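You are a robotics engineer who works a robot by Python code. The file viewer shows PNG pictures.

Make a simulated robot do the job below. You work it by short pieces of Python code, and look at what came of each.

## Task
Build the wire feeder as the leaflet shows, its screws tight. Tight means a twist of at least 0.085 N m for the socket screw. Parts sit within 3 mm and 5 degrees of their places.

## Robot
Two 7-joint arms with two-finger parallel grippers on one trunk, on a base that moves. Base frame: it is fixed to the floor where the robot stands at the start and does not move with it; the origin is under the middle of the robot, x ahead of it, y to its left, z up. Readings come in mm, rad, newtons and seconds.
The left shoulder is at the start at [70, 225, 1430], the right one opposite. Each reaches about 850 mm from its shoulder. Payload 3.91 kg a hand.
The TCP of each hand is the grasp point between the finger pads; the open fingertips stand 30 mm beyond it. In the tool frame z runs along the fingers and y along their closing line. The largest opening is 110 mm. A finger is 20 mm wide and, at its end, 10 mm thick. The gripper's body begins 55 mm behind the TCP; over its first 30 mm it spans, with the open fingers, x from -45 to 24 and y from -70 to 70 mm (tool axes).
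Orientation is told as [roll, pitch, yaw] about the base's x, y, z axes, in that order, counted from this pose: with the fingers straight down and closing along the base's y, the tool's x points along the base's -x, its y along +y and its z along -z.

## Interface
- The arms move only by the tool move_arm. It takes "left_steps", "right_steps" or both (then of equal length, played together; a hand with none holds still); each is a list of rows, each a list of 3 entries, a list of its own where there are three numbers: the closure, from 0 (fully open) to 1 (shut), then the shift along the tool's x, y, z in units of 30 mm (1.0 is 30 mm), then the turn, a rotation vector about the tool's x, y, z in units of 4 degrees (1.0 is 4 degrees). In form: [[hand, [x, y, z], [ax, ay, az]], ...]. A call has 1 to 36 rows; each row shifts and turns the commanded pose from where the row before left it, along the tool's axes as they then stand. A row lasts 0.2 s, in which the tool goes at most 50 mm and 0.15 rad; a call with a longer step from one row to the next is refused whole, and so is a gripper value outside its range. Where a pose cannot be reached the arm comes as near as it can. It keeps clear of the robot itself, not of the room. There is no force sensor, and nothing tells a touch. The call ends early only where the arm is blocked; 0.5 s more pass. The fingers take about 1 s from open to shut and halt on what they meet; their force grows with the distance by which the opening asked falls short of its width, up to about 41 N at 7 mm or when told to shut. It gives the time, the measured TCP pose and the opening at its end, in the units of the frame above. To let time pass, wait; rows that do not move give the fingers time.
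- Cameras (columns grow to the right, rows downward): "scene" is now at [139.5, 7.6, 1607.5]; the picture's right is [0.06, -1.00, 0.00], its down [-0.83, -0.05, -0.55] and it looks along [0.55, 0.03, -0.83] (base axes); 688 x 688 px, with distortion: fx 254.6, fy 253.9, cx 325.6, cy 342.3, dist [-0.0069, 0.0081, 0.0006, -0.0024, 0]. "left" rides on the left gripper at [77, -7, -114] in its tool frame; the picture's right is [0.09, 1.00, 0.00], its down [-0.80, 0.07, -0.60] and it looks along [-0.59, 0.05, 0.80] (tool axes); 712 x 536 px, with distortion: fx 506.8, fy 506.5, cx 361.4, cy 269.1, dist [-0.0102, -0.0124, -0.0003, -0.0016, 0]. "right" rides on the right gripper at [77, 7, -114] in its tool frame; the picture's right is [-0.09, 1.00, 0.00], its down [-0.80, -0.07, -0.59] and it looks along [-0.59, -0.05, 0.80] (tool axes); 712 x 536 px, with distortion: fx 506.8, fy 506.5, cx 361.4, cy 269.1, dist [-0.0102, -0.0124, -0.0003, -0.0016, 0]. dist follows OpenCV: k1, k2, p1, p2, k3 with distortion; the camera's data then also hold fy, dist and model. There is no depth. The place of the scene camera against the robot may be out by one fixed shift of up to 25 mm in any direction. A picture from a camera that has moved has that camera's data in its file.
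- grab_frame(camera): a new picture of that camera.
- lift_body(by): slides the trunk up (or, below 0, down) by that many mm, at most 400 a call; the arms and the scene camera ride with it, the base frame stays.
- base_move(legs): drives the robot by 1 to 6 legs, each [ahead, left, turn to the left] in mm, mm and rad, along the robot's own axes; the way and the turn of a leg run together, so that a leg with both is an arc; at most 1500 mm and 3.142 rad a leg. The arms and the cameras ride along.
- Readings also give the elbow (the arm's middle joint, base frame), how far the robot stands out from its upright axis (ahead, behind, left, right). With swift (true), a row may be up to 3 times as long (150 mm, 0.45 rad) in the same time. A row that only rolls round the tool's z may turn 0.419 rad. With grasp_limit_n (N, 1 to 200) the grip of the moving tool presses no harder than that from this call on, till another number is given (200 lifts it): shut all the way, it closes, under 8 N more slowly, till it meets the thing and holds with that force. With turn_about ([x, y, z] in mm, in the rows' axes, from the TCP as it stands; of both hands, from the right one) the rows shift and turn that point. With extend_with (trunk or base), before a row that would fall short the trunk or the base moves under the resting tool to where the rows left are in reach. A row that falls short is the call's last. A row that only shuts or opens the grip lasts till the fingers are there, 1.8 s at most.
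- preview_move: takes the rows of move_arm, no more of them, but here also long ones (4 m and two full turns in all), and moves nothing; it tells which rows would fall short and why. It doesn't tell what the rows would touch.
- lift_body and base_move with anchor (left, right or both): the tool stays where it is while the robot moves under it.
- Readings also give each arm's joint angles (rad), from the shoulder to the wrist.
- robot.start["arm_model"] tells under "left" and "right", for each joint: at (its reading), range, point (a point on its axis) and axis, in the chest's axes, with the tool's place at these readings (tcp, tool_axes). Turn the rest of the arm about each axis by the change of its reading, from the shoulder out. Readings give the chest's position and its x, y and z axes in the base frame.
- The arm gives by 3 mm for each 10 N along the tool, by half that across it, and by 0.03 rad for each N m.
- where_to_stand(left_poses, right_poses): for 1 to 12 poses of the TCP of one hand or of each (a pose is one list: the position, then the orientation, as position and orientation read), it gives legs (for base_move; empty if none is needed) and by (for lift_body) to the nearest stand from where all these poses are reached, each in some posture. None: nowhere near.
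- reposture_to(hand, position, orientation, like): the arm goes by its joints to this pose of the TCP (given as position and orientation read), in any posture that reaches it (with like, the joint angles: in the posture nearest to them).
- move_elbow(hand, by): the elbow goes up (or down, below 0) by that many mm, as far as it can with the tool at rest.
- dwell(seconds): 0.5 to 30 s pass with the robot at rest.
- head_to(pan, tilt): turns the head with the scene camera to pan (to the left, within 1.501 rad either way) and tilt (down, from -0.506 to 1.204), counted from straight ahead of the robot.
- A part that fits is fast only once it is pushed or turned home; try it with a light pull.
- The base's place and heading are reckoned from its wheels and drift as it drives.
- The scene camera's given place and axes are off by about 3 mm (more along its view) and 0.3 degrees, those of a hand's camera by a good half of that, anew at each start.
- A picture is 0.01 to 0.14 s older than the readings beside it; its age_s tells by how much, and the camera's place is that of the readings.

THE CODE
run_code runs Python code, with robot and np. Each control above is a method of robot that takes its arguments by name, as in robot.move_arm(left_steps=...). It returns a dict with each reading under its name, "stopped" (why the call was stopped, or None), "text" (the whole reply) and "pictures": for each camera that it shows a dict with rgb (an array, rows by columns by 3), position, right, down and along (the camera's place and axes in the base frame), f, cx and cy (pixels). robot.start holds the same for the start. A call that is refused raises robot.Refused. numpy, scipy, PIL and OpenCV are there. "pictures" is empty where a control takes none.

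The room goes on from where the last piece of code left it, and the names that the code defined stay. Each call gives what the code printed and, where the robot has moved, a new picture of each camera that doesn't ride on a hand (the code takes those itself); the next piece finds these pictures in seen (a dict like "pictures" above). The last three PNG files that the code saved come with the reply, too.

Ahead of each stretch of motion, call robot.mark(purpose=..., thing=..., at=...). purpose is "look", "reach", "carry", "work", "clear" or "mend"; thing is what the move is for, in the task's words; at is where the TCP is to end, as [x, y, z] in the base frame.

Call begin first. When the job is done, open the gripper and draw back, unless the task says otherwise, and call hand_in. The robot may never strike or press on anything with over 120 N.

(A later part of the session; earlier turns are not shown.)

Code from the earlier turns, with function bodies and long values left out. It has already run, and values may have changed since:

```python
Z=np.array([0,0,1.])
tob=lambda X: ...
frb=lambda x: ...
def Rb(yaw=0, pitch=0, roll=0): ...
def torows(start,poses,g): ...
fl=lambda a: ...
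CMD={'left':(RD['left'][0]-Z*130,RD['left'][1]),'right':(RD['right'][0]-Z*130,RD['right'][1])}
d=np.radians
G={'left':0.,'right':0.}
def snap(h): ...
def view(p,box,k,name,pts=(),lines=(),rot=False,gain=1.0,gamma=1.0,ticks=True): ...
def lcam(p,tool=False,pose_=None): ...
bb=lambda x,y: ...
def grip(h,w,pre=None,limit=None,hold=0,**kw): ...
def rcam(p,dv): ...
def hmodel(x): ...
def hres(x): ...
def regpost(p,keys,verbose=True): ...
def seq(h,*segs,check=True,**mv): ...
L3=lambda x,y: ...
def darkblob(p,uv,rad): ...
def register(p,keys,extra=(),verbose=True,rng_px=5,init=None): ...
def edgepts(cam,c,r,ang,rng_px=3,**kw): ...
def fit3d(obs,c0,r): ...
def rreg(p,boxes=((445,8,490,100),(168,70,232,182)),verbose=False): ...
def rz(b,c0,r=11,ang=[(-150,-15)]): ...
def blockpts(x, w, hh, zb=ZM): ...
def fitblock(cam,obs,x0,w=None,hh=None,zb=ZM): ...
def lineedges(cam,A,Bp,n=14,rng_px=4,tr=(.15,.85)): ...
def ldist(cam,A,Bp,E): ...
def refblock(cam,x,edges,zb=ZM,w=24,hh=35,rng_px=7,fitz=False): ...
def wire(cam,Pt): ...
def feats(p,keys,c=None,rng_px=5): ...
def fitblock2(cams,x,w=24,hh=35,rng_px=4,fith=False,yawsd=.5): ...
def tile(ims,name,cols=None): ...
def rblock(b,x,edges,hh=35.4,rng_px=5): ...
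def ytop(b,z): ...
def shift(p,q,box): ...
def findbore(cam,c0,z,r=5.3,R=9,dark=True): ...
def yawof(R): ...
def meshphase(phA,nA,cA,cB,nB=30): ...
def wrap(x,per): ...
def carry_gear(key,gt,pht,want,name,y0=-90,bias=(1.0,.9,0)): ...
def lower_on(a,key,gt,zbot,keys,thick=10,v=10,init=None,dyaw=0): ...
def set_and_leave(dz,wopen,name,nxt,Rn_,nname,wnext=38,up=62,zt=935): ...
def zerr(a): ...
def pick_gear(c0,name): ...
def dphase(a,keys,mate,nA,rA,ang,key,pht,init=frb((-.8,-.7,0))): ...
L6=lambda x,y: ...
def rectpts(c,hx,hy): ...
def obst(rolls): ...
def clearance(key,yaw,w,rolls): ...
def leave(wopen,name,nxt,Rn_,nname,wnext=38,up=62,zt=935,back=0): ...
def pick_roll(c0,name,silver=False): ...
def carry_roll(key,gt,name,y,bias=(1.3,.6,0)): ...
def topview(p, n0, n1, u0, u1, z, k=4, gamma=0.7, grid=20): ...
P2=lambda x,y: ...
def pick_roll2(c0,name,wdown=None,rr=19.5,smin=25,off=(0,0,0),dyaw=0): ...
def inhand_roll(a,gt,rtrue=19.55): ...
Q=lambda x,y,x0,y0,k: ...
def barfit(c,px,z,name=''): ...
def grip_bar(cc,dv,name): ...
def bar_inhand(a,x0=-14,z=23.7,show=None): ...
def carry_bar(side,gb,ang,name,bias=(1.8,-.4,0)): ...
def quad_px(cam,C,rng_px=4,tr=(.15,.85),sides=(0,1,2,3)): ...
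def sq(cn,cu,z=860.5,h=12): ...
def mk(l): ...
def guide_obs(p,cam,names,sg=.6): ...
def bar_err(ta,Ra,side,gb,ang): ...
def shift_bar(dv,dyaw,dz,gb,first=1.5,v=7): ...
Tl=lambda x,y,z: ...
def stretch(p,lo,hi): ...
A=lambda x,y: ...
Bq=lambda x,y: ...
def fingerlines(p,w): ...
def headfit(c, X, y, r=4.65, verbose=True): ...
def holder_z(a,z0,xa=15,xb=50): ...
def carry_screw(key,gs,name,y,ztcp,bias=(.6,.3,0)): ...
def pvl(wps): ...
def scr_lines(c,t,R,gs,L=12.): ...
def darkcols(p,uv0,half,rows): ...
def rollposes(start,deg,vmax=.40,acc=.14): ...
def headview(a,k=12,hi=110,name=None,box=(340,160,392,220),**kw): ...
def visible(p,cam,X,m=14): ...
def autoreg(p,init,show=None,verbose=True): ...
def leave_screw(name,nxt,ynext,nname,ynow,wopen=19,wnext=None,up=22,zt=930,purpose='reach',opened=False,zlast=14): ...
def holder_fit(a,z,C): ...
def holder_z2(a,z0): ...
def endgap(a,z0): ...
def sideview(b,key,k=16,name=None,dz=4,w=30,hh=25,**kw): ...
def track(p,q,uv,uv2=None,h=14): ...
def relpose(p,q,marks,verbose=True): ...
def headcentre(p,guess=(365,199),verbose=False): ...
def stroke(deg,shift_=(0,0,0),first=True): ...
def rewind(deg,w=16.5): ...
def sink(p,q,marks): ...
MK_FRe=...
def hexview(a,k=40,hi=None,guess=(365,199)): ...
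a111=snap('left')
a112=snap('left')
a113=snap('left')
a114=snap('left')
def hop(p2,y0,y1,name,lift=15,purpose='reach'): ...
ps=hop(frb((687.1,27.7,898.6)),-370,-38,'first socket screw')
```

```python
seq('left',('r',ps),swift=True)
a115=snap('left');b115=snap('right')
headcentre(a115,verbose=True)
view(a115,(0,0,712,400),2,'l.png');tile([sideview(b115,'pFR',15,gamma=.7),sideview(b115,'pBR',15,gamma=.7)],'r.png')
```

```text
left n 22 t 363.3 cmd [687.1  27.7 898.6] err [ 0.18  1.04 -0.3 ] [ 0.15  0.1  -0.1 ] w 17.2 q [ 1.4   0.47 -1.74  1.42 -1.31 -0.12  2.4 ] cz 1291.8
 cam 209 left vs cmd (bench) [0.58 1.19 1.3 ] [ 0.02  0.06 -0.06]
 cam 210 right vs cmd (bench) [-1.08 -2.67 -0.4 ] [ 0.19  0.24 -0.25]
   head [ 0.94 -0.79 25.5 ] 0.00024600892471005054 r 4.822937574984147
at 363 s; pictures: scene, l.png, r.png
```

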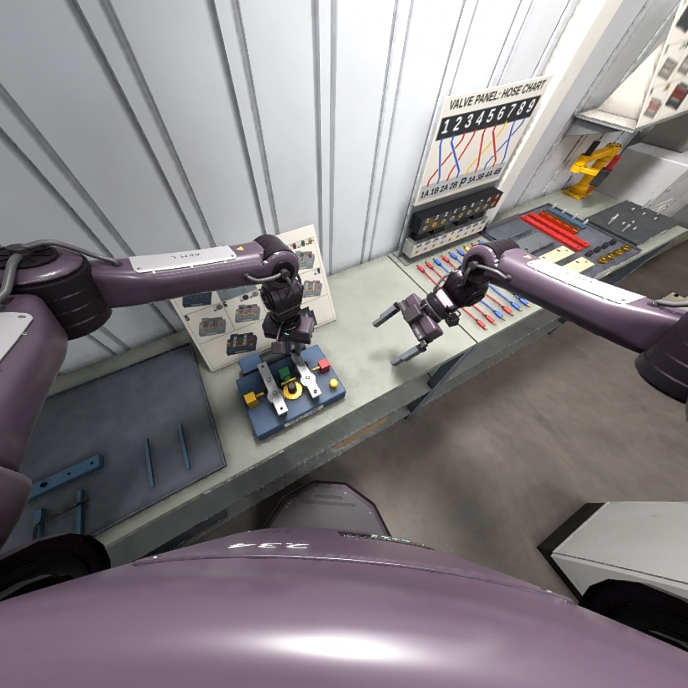

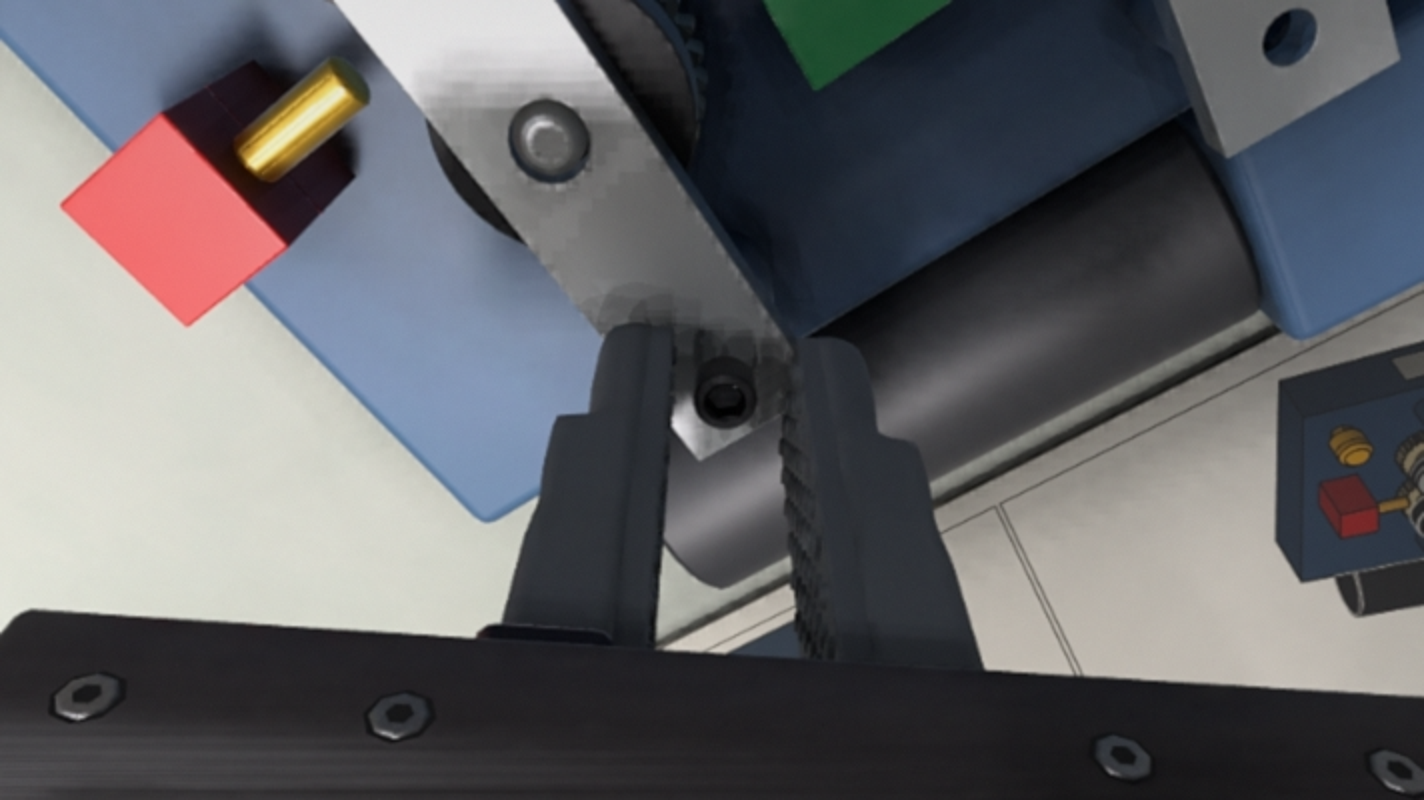

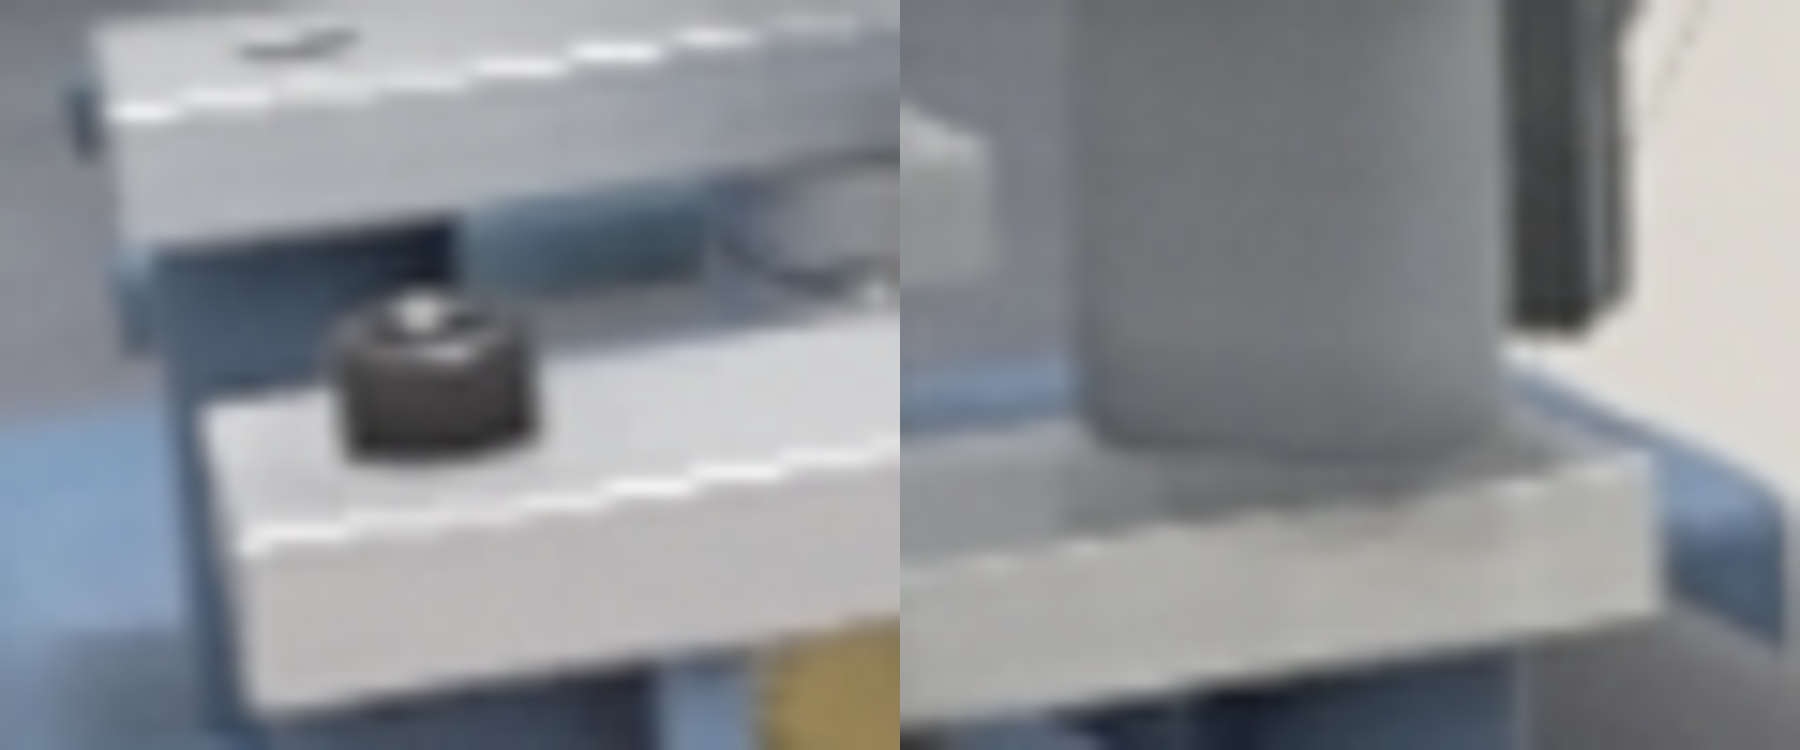

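```python
robot.mark(purpose='work',thing='first socket screw',at=fl(CMD['left'][0]-Z*2))
p1,R=CMD['left'];p1=p1+R@np.array([.3,-.6,0])
seq('left',('r',[(p1,R)]),('g',0))
a116=snap('left');b116=snap('right')
seq('left',('r',[(p1-Z*h_,R) for h_ in (2,4.5,7,9,10)]))
a117=snap('left');b117=snap('right')
headcentre(a116,verbose=True);headcentre(a117,verbose=True)
MK_BR=[(P2(63,207),860.5),(P2(165,115),860.5),(P2(187,325),860.5),(P2(287,245),860.5),(P2(345,80),850),(P2(547,138),867),(P2(818,88),860.5),(P2(1290,37),864.15),(P2(1228,153),864.15),(P2(1398,62),864.15),(P2(487,520),824.5),(P2(1298,335),848)]
relpose(a116,a117,MK_BR)
tile([headview(a,k=12,hi=70,box=(340,165,392,220)) for a in (a116,a117)],'l.png');tile([sideview(b,'pBR',15,gamma=.7) for b in (b116,b117)],'r.png')
```

```text
left n 2 t 364.1 cmd [686.49  27.41 898.6 ] err [ 0.36 -0.51  0.3 ] [ 0.15  0.1  -0.1 ] w 8.5 q [ 1.4   0.46 -1.74  1.42 -1.31 -0.12  2.4 ] cz 1291.8
 cam 211 left vs cmd (bench) [ 1.17 -0.33  0.  ] [0.13 0.11 0.02]
 cam 212 right vs cmd (bench) [-1.08 -2.67 -0.5 ] [ 0.2   0.24 -0.24]
left n 5 t 365.4 cmd [686.49  27.41 888.6 ] err [ 0.23 -0.45 10.2 ] [ 0.04  0.05 -0.16] w 8.5 q [ 1.4   0.46 -1.74  1.41 -1.3  -0.12  2.4 ] cz 1291.4
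 cam 213 left vs cmd (bench) [0.31 0.33 9.6 ] [-0.08 -0.07 -0.12]
 cam 214 right vs cmd (bench) [-1.86  0.56 -0.8 ] [ 0.04  0.08 -0.28]
   head [ 1.46  0.21 25.5 ] 0.047931545332452696 r 4.6179976345170255
   head [ 1.44  0.22 25.5 ] 0.08630856305080536 r 4.621411104231841
  rel [-0.11  0.05 -0.06] [-0.14 -0.23 -0.01] 12 res 0.050954136465964694
at 365 s; pictures: scene, l.png, r.png
```

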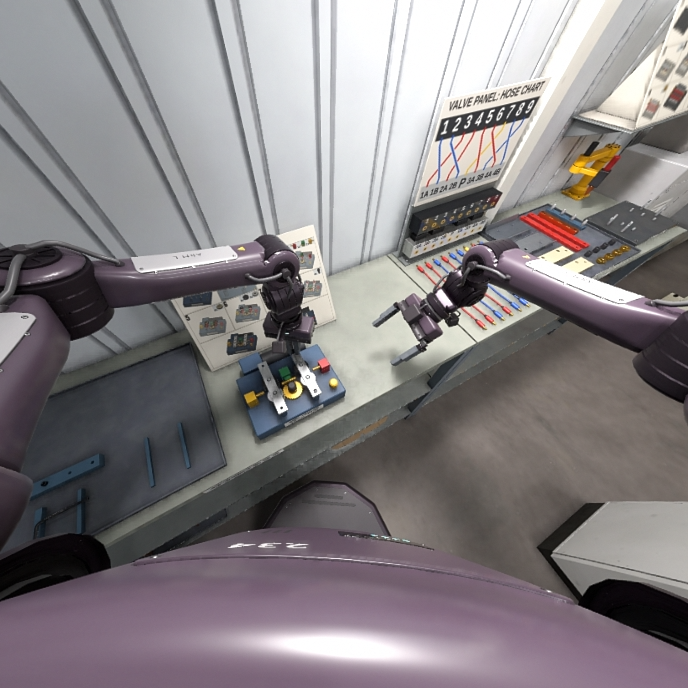

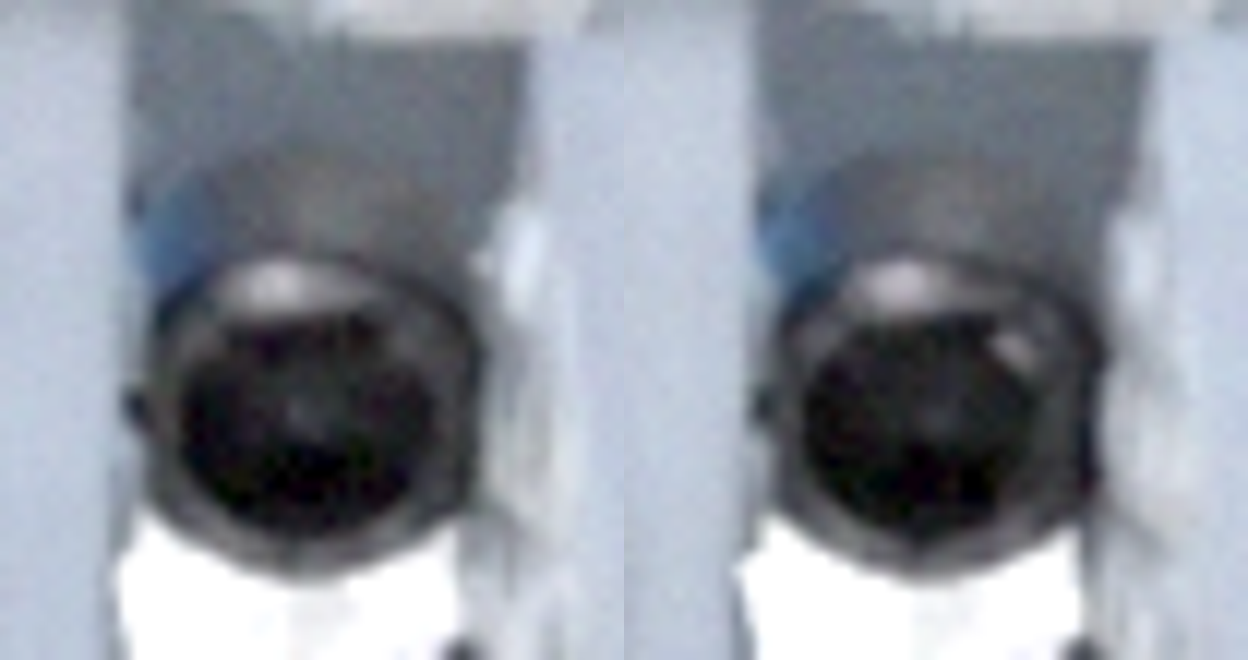

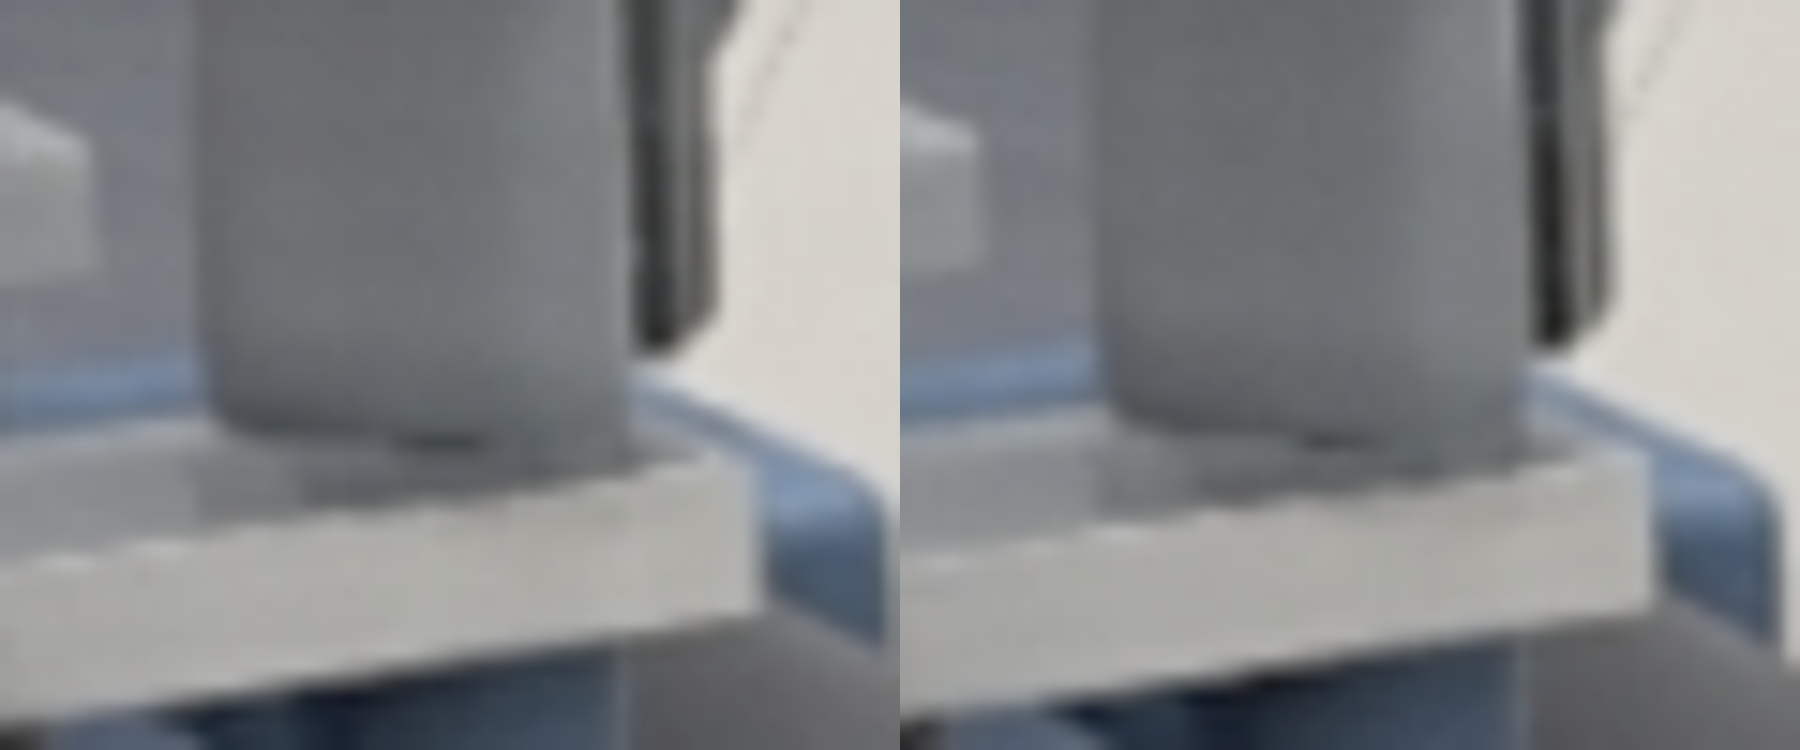

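```python
p1=p1+frb((.2,.3,0))
seq('left',('r',[(p1-Z*h_,R) for h_ in (6,2.5,0)]+rollposes((p1,R),320)))
S1=[a115,snap('left')]
S1.append(rewind(335));headcentre(S1[-1],verbose=True)
S1.append(stroke(335));S1.append(rewind(335));headcentre(S1[-1],verbose=True)
tile([headview(a,k=6,hi=110,box=(336,160,396,225)) for a in S1],'l.png');view(S1[-1],(0,0,712,400),2,'l2.png')
```

```text
left n 19 t 370.1 cmd [686.69  27.71 898.6 ] err [ 1.64  0.12 -1.3 ] [ 0.28  0.18 -0.17] w 8.4 q [ 1.78  0.28 -2.37  1.53 -0.84  0.23 -2.88] cz 1295.9
 cam 215 left vs cmd (bench) [ 0.01  0.68 -2.2 ] [ 0.3   0.   -0.16]
left n 18 t 375.2 cmd [686.69  27.71 898.6 ] err [1.76 0.37 1.4 ] [ 0.31 -0.01 -0.26] w 16.6 q [ 1.36  0.46 -1.69  1.41 -1.33 -0.15  2.64] cz 1296.6
 cam 216 left vs cmd (bench) [0.75 1.09 2.5 ] [ 0.25 -0.03 -0.19]
   head [ 2.74 -0.25 25.5 ] 0.00931141297396998 r 4.745271561537623
left n 18 t 379.6 cmd [686.69  27.71 898.6 ] err [-0.01  0.93 -1.7 ] [ 0.05  0.12 -0.45] w 8.5 q [ 1.81  0.27 -2.39  1.54 -0.82  0.25 -2.88] cz 1290.4
 cam 217 left vs cmd (bench) [-0.09  0.96 -0.9 ] [ 0.17  0.05 -0.37]
left n 18 t 384.0 cmd [686.69  27.71 898.6 ] err [-0.17  0.77  0.4 ] [ 0.3   0.12 -0.21] w 16.3 q [ 1.37  0.47 -1.7   1.41 -1.33 -0.15  2.65] cz 1292.8
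 cam 218 left vs cmd (bench) [-0.44 -0.06  0.3 ] [ 0.22 -0.06 -0.17]
   head [ 1.8  -0.11 25.5 ] 0.03731479431174911 r 4.796444089448395
at 384 s; pictures: scene, l.png, l2.png
```

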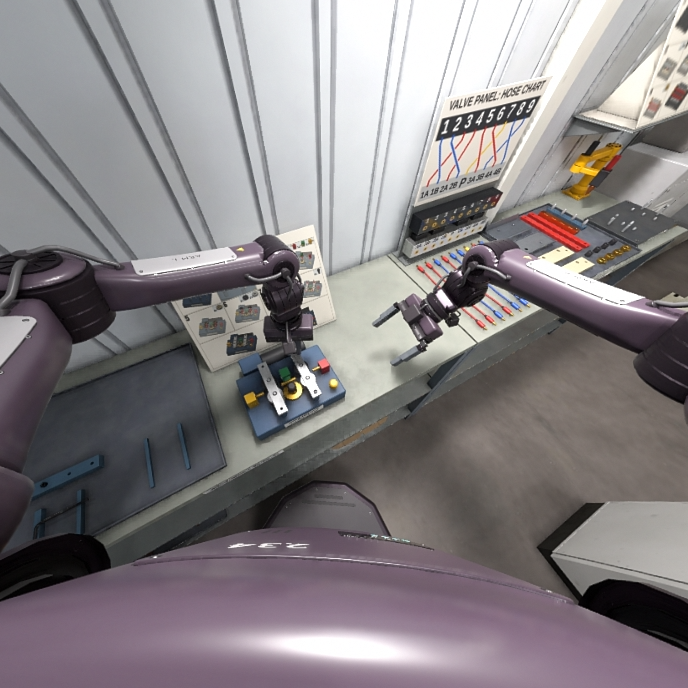

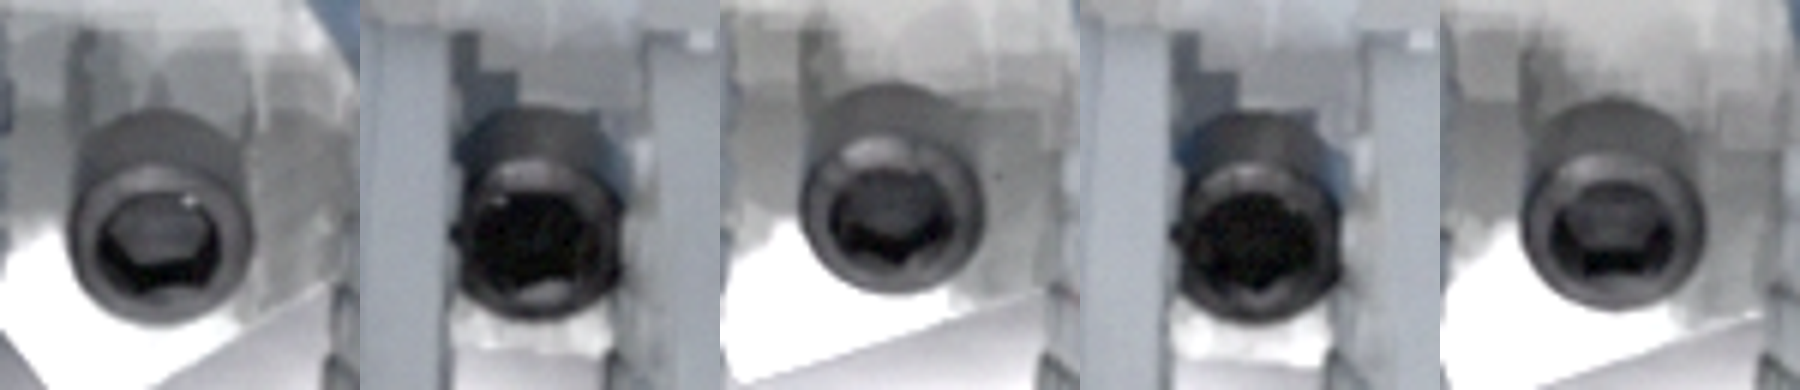

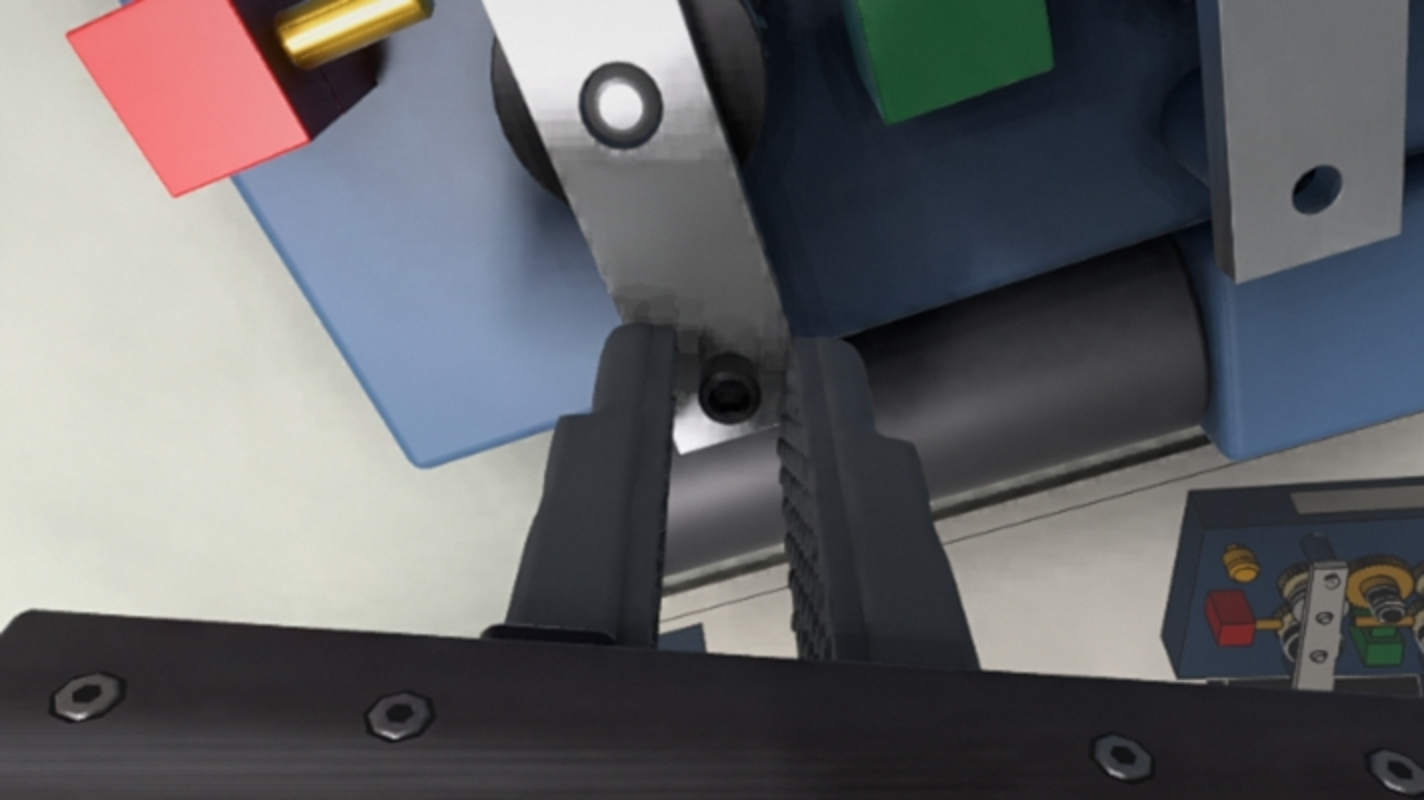

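```python
MK_BR2=[(P2(70,37),860.5),(P2(176,195),860.5),(P2(310,140),860.5),(P2(290,45),850),(P2(620,104),867),(P2(890,122),860.5),(P2(1052,67),860.5),(P2(1317,190),864.15),(P2(1236,281),864.15),(P2(1400,234),864.15),(P2(422,467),824.5),(P2(1235,457),848)]
ref=S1[2];ref['cam']=lcam(ref);ref['act']=ref['cmd']
sink(ref,S1[4],MK_BR2)
for dz in (-.6,-.5):
    S1.append(stroke(335,(0,0,dz)));S1.append(rewind(335));sink(ref,S1[-1],MK_BR2)
b118=snap('right')
tile([headview(a,k=6,hi=110,box=(336,160,396,225)) for a in S1[-5:]],'l.png');sideview(b118,'pBR',15,gamma=.7,name='r.png')
```

```text
rel [-0.62  0.09 -1.47] [ 0.09 -0.02 -0.54] 12 res 0.11940378063020893
  head in tool [ 1.8  -0.11 25.5 ] apparent move [ 0.47 -0.03] sunk 0.8554047334445075 hand dz -1.471699525830649
left n 19 t 388.8 cmd [686.69  27.71 898.  ] err [ 1.32  0.43 -0.5 ] [ 0.23 -0.05 -0.4 ] w 8.7 q [ 1.85  0.26 -2.41  1.56 -0.81  0.27 -2.85] cz 1282.1
 cam 219 left vs cmd (bench) [0.85 1.92 1.2 ] [ 0.16 -0.09 -0.32]
left n 18 t 393.2 cmd [686.69  27.71 898.  ] err [1.03 0.34 0.1 ] [ 0.15  0.06 -0.2 ] w 16.5 q [ 1.4   0.47 -1.7   1.44 -1.34 -0.13  2.67] cz 1281.8
 cam 220 left vs cmd (bench) [1.58 0.52 1.6 ] [ 0.11 -0.06 -0.21]
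  rel [ 0.04  0.37 -1.62] [ 0.   -0.07 -0.31] 12 res 0.10479682928162978
  head in tool [ 2.76 -0.66 25.5 ] apparent move [ 0.96 -0.1 ] sunk 1.7693655309629917 hand dz -1.6185348293183137
left n 19 t 397.7 cmd [686.69  27.71 897.5 ] err [0.02 1.15 0.6 ] [ 0.17  0.01 -0.17] w 8.3 q [ 1.82  0.29 -2.35  1.55 -0.87  0.25 -2.89] cz 1277.2
 cam 221 left vs cmd (bench) [-0.5  0.3 -0.6] [ 0.23 -0.   -0.28]
left n 18 t 402.2 cmd [686.69  27.71 897.5 ] err [-0.14  0.99  0.8 ] [ 0.04  0.11 -0.09] w 16.3 q [ 1.44  0.47 -1.76  1.45 -1.3  -0.09  2.69] cz 1281.5
 cam 222 left vs cmd (bench) [0.91 0.3  0.3 ] [ 0.11  0.03 -0.12]
  rel [-0.32  0.29 -2.64] [-0.08 -0.06  0.09] 12 res 0.1693165020446526
  head in tool [ 2.4  -0.41 25.5 ] apparent move [ 1.45 -0.18] sunk 2.660815689814765 hand dz -2.6411203423813894
 cam 223 right vs cmd (bench) [ 0.08 -1.42 -1.5 ] [ 0.09  0.08 -0.27]
at 402 s; pictures: scene, l.png, r.png
```

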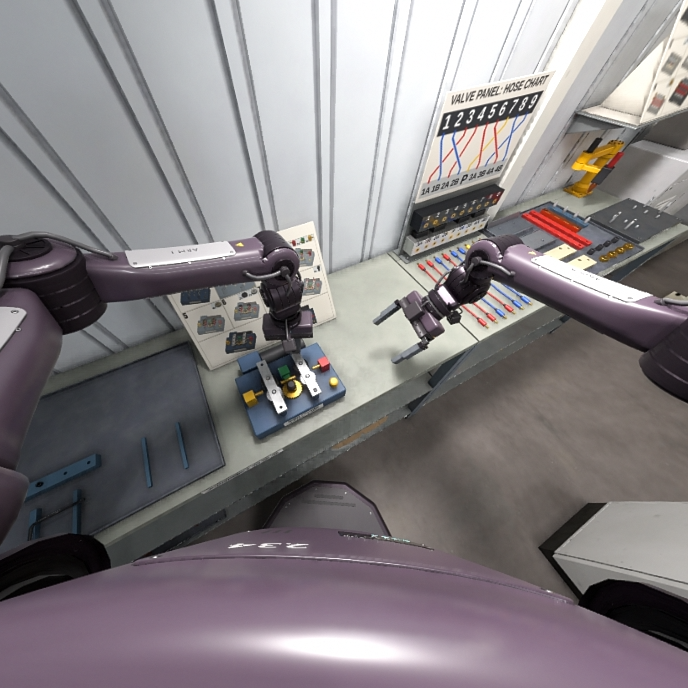

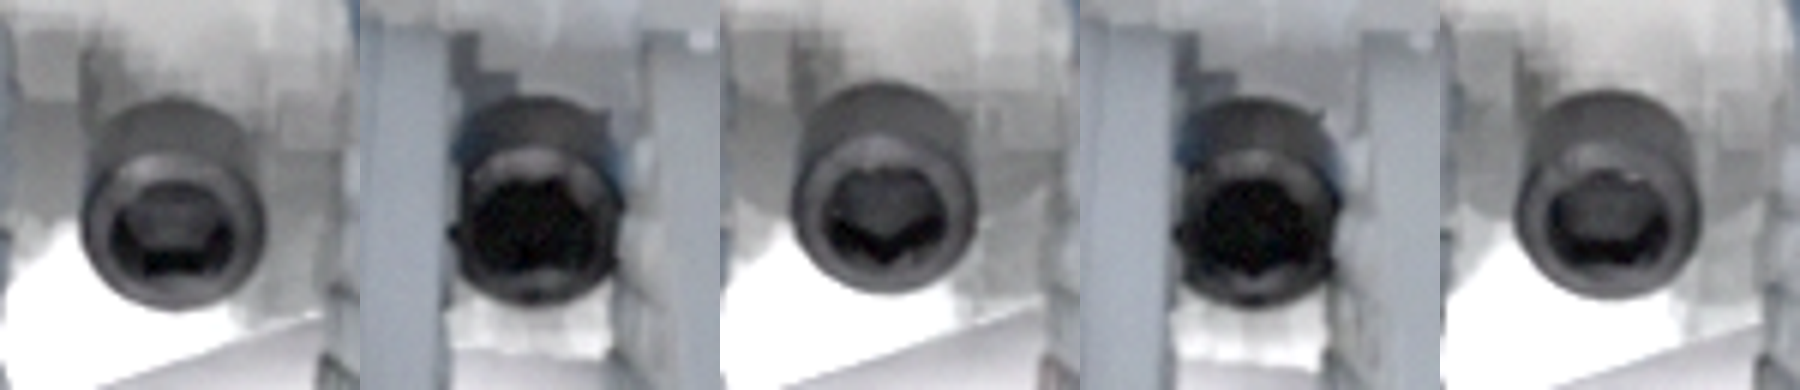

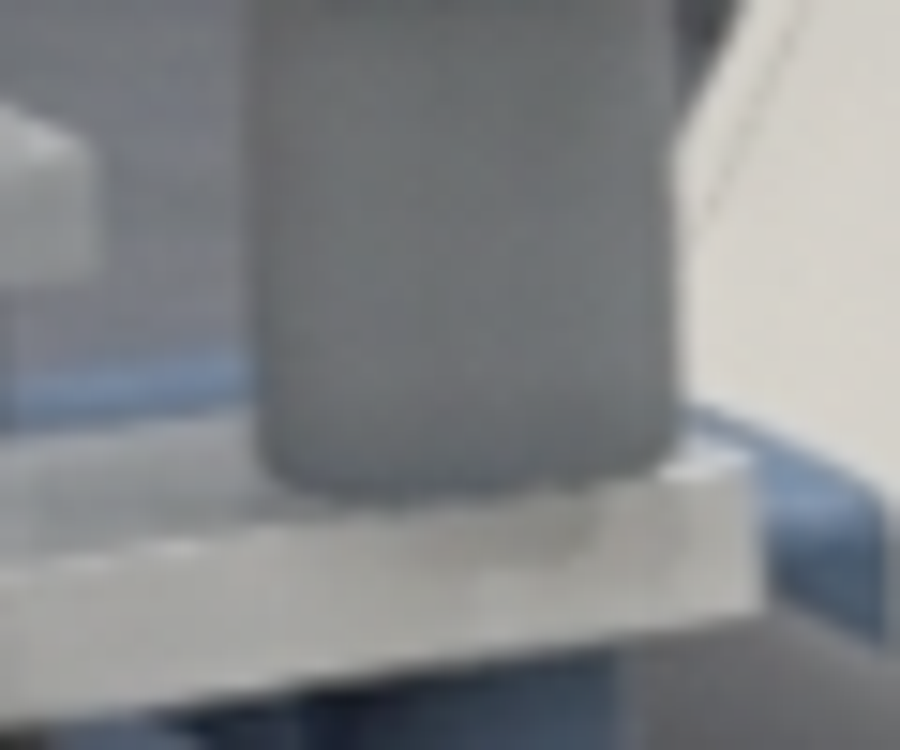

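```python
S1.append(stroke(335,(-.3,-.1,0)))
robot.mark(purpose='clear',thing='first socket screw',at=fl(CMD['left'][0]+Z*20))
seq('left',('g',17));S1.append(snap('left'))
tile([headview(a,k=13,hi=80,box=(343,172,389,220)) for a in S1[-3:]],'l.png');view(S1[-1],(0,0,712,400),2,'l2.png')
```

```text
left n 19 t 407.8 cmd [686.39  27.61 897.5 ] err [0.25 1.12 0.8 ] [ 0.17  0.18 -0.17] w 8.9 q [ 1.87  0.29 -2.38  1.58 -0.85  0.28 -2.86] cz 1267.7
 cam 224 left vs cmd (bench) [ 0.24  1.28 -0.1 ] [ 0.22  0.23 -0.16]
left n 1 t 409.2 cmd [686.39  27.61 897.5 ] err [1.18 0.28 0.2 ] [ 0.07 -0.23 -0.11] w 16.4 q [ 1.87  0.29 -2.38  1.58 -0.85  0.27 -2.86] cz 1266.9
 cam 225 left vs cmd (bench) [ 0.72 -0.14  0.  ] [ 0.08 -0.3  -0.23]
at 409 s; pictures: scene, l.png, l2.png
```

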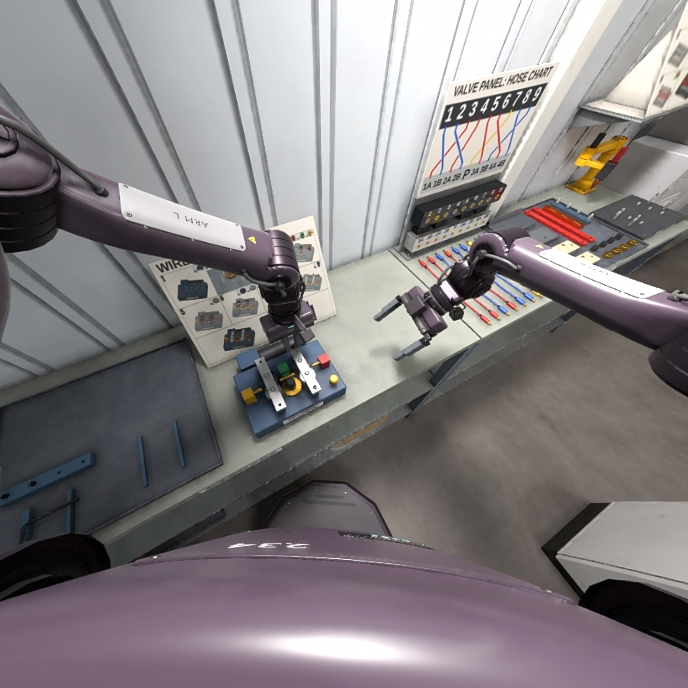

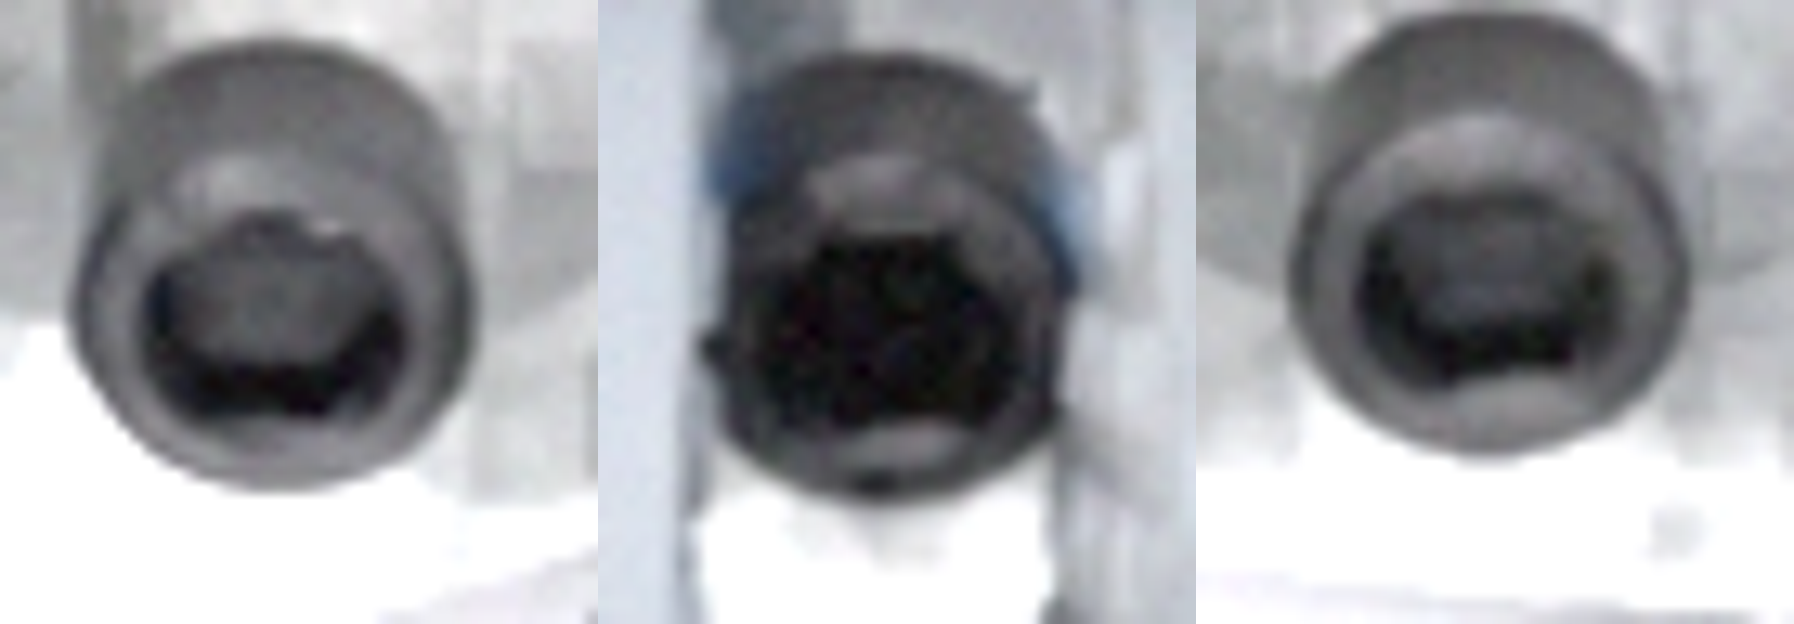

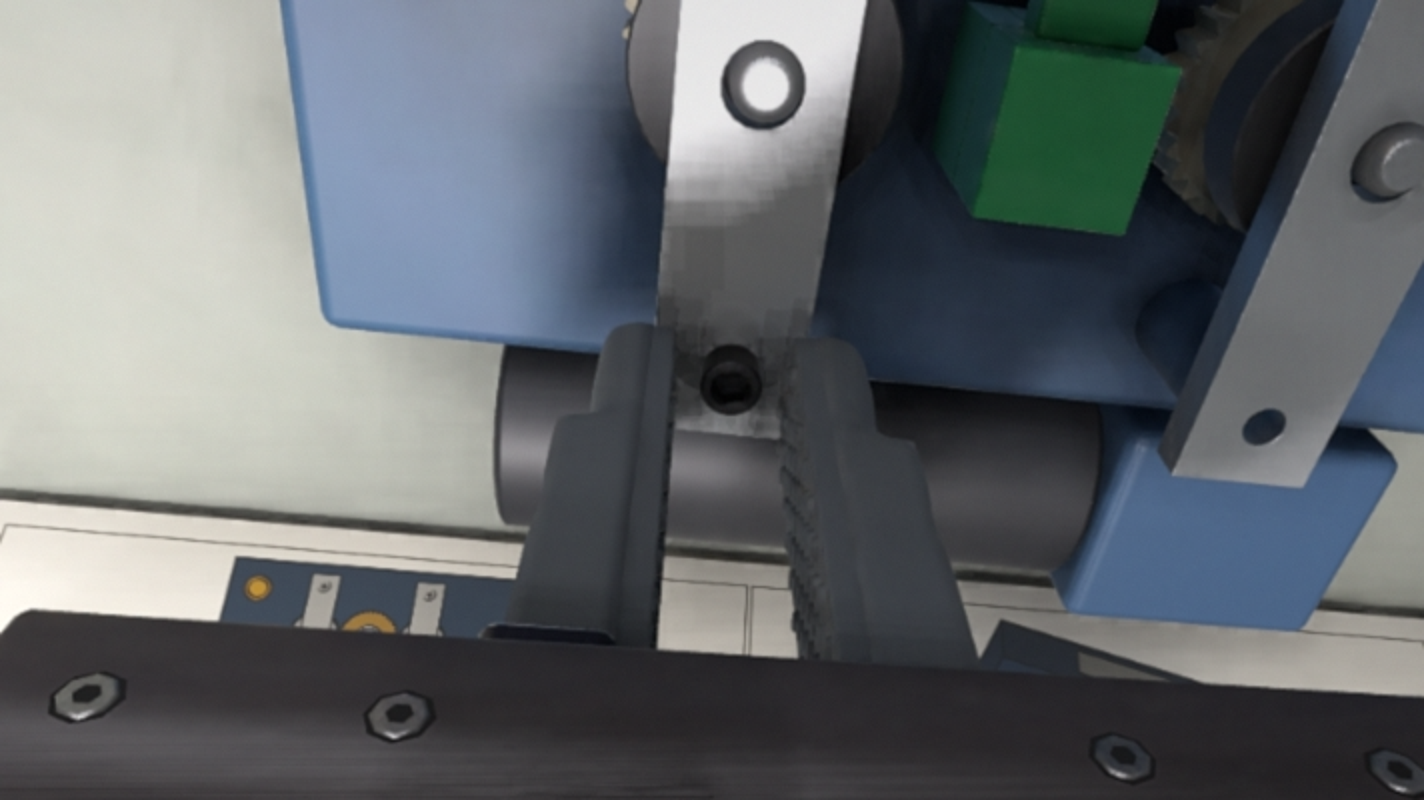

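```python
def checktwist(name,deg=45):
    robot.mark(purpose='work',thing=name,at=fl(CMD['left'][0]))
    p0=CMD['left'];back=rollposes(p0,-deg)
    seq('left',('r',back),('w',1),('g',0),('r',rollposes(back[-1],deg,acc=.08,vmax=.2)),('w',1),('g',17))
    return snap('left')
S1.append(checktwist('first socket screw'))
tile([headview(a,k=16,hi=80,box=(343,170,389,215)) for a in S1[-2:]],'l.png')
```

```text
left n 14 t 413.1 cmd [686.39  27.61 897.5 ] err [ 1.15 -0.58 -0.1 ] [ 0.28  0.24 -0.45] w 17.0 q [ 1.83  0.31 -2.32  1.56 -0.91  0.25 -2.9 ] cz 1266.4
 cam 226 left vs cmd (bench) [-0.09 -0.84 -0.3 ] [ 0.17 -0.04 -0.37]
at 413 s; pictures: scene, l.png
```

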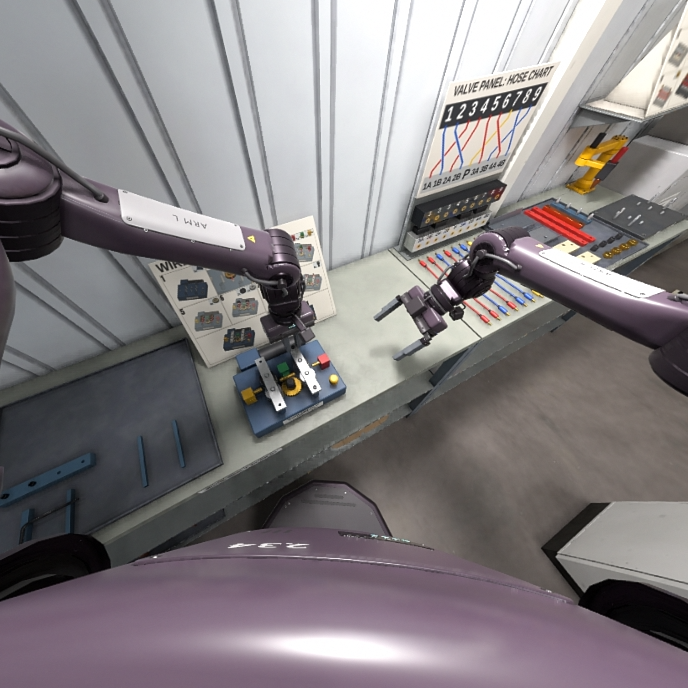

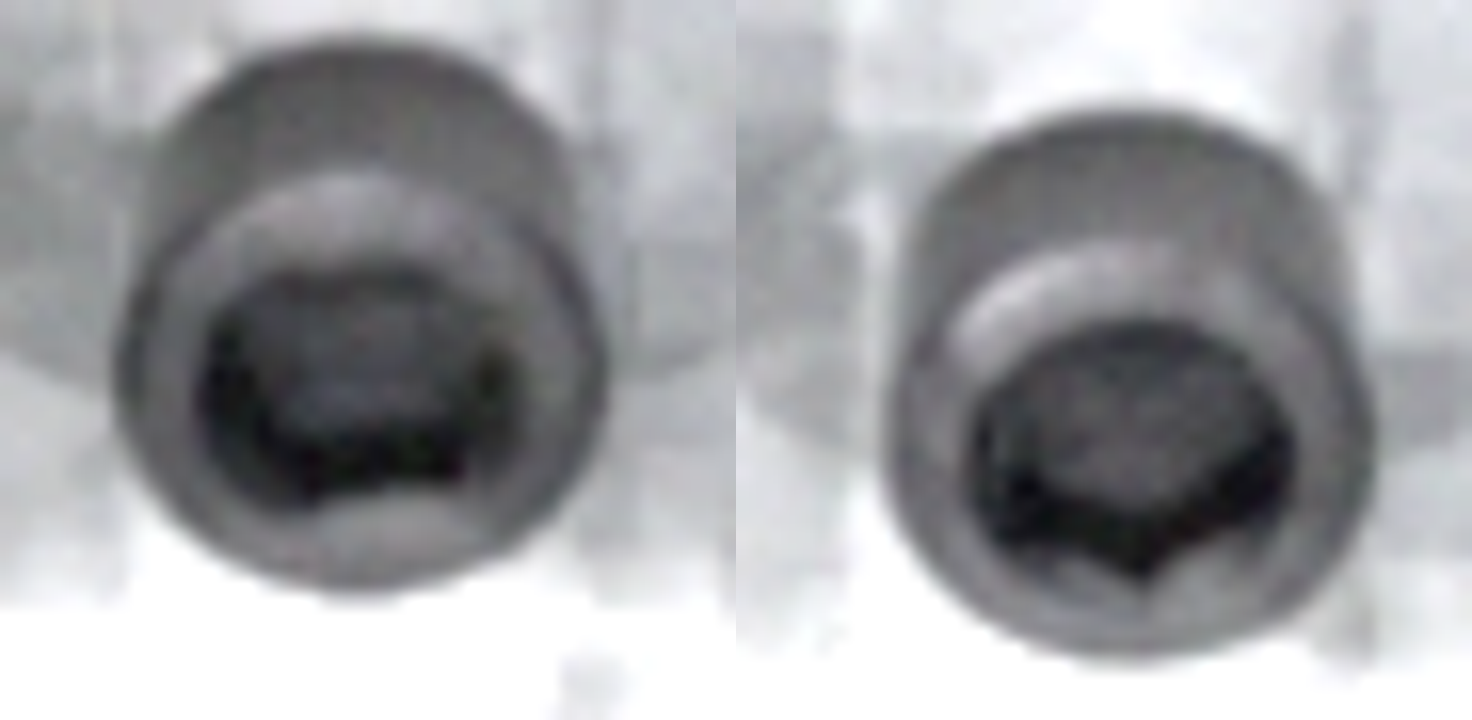

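```python
MK_BRe=[(P2(328,322),824.5),(P2(763,84),867),(P2(976,217),860.5),(P2(1124,233),860.5),(P2(1178,70),860.5),(P2(1020,42),860.5),(P2(1390,163),867),(P2(1263,426),864.15),(P2(1172,474),864.15),(P2(1303,486),864.15),(P2(1392,462),848),(P2(1072,610),848),(P2(258,588),800)][:-1]
ref=S1[3];ref['cam']=lcam(ref);ref['act']=ref['cmd']
for i in (1,5,7,9,10,11): sink(ref,S1[i],MK_BRe)
```

```text
rel [ 0.83 -0.06 -0.14] [ 0.2  -0.02 -0.37] 12 res 0.0886956704219853
  head in tool [ 1.25  0.24 25.5 ] apparent move [-0.6   0.06] sunk -1.1069609620148675 hand dz -0.13534509869773753
  rel [0.24 0.04 0.31] [-0.04 -0.2  -0.66] 12 res 0.10372162992121878
  head in tool [ 2.15  0.03 25.5 ] apparent move [ 0.56 -0.1 ] sunk 1.0317108437354177 hand dz 0.3115747180630957
  rel [ 0.15  0.02 -0.74] [ 0.1  -0.18 -0.02] 12 res 0.10928304468041954
  head in tool [ 2.03  0.06 25.5 ] apparent move [ 1.12 -0.1 ] sunk 2.054563470513395 hand dz -0.7426032981877935
  rel [ 0.13 -0.03 -0.57] [ 0.1   0.08 -0.35] 12 res 0.09899226790937023
  head in tool [ 2.27 -0.   25.5 ] apparent move [ 1.4  -0.18] sunk 2.564413009286643 hand dz -0.5715279575709169
  rel [ 0.33 -0.04  1.03] [-0.1  -0.38 -0.34] 12 res 0.1260717927827315
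  head in tool [ 3.53 -0.04 25.5 ] apparent move [ 1.41 -0.26] sunk 2.5862522093495848 hand dz 1.0349497202138989
  rel [-0.23 -0.86 -0.38] [ 0.1  -0.08 -0.58] 12 res 0.08747352021621423
  head in tool [ 2.03  0.74 25.5 ] apparent move [ 1.36 -0.26] sunk 2.5010448527076248 hand dz -0.37811432764294384
at 413 s; pictures: none, as the robot has not moved
```

```python
robot.mark(purpose='work',thing='first socket screw',at=fl(CMD['left'][0]))
p0=CMD['left'];back=rollposes(p0,-65)
seq('left',('r',back),('w',1))
a119=snap('left');b119=snap('right')
seq('left',('g',0),grasp_limit_n=28)
a120=snap('left')
seq('left',('r',rollposes(back[-1],30,acc=.08,vmax=.16)),('w',1))
a121=snap('left')
tile([headview(a,k=10,hi=80,box=(343,170,389,220)) for a in (S1[-1],a119,a120,a121)],'l.png');sideview(b119,'pBR',15,gamma=.7,name='r.png')
```

```text
left n 6 t 414.7 cmd [686.39  27.61 897.5 ] err [ 0.9  -0.14 -0.7 ] [ 0.1   0.08 -0.14] w 17.0 q [ 1.69  0.41 -2.1   1.53 -1.09  0.13 -1.88] cz 1266.5
 cam 227 left vs cmd (bench) [ 0.55 -0.39  1.1 ] [0.16 0.12 0.05]
 cam 228 right vs cmd (bench) [ 0.02 -1.55 -1.4 ] [ 0.1   0.08 -0.28]
left n 1 t 416.0 cmd [686.39  27.61 897.5 ] err [-0.15  0.46  0.3 ] [ 0.22  0.22 -0.08] w 7.9 q [ 1.69  0.4  -2.1   1.52 -1.1   0.13 -1.88] cz 1265.2
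 cam 229 left vs cmd (bench) [-0.71 -0.39 -0.3 ] [ 0.32  0.29 -0.12]
left n 6 t 417.3 cmd [686.39  27.61 897.5 ] err [0.1  0.97 0.3 ] [ 0.28 -0.08  0.01] w 8.6 q [ 1.75  0.37 -2.19  1.54 -1.03  0.17 -2.35] cz 1266.6
 cam 230 left vs cmd (bench) [-1.48 -0.73  0.4 ] [ 0.34 -0.09 -0.03]
at 417 s; pictures: scene, l.png, r.png
```

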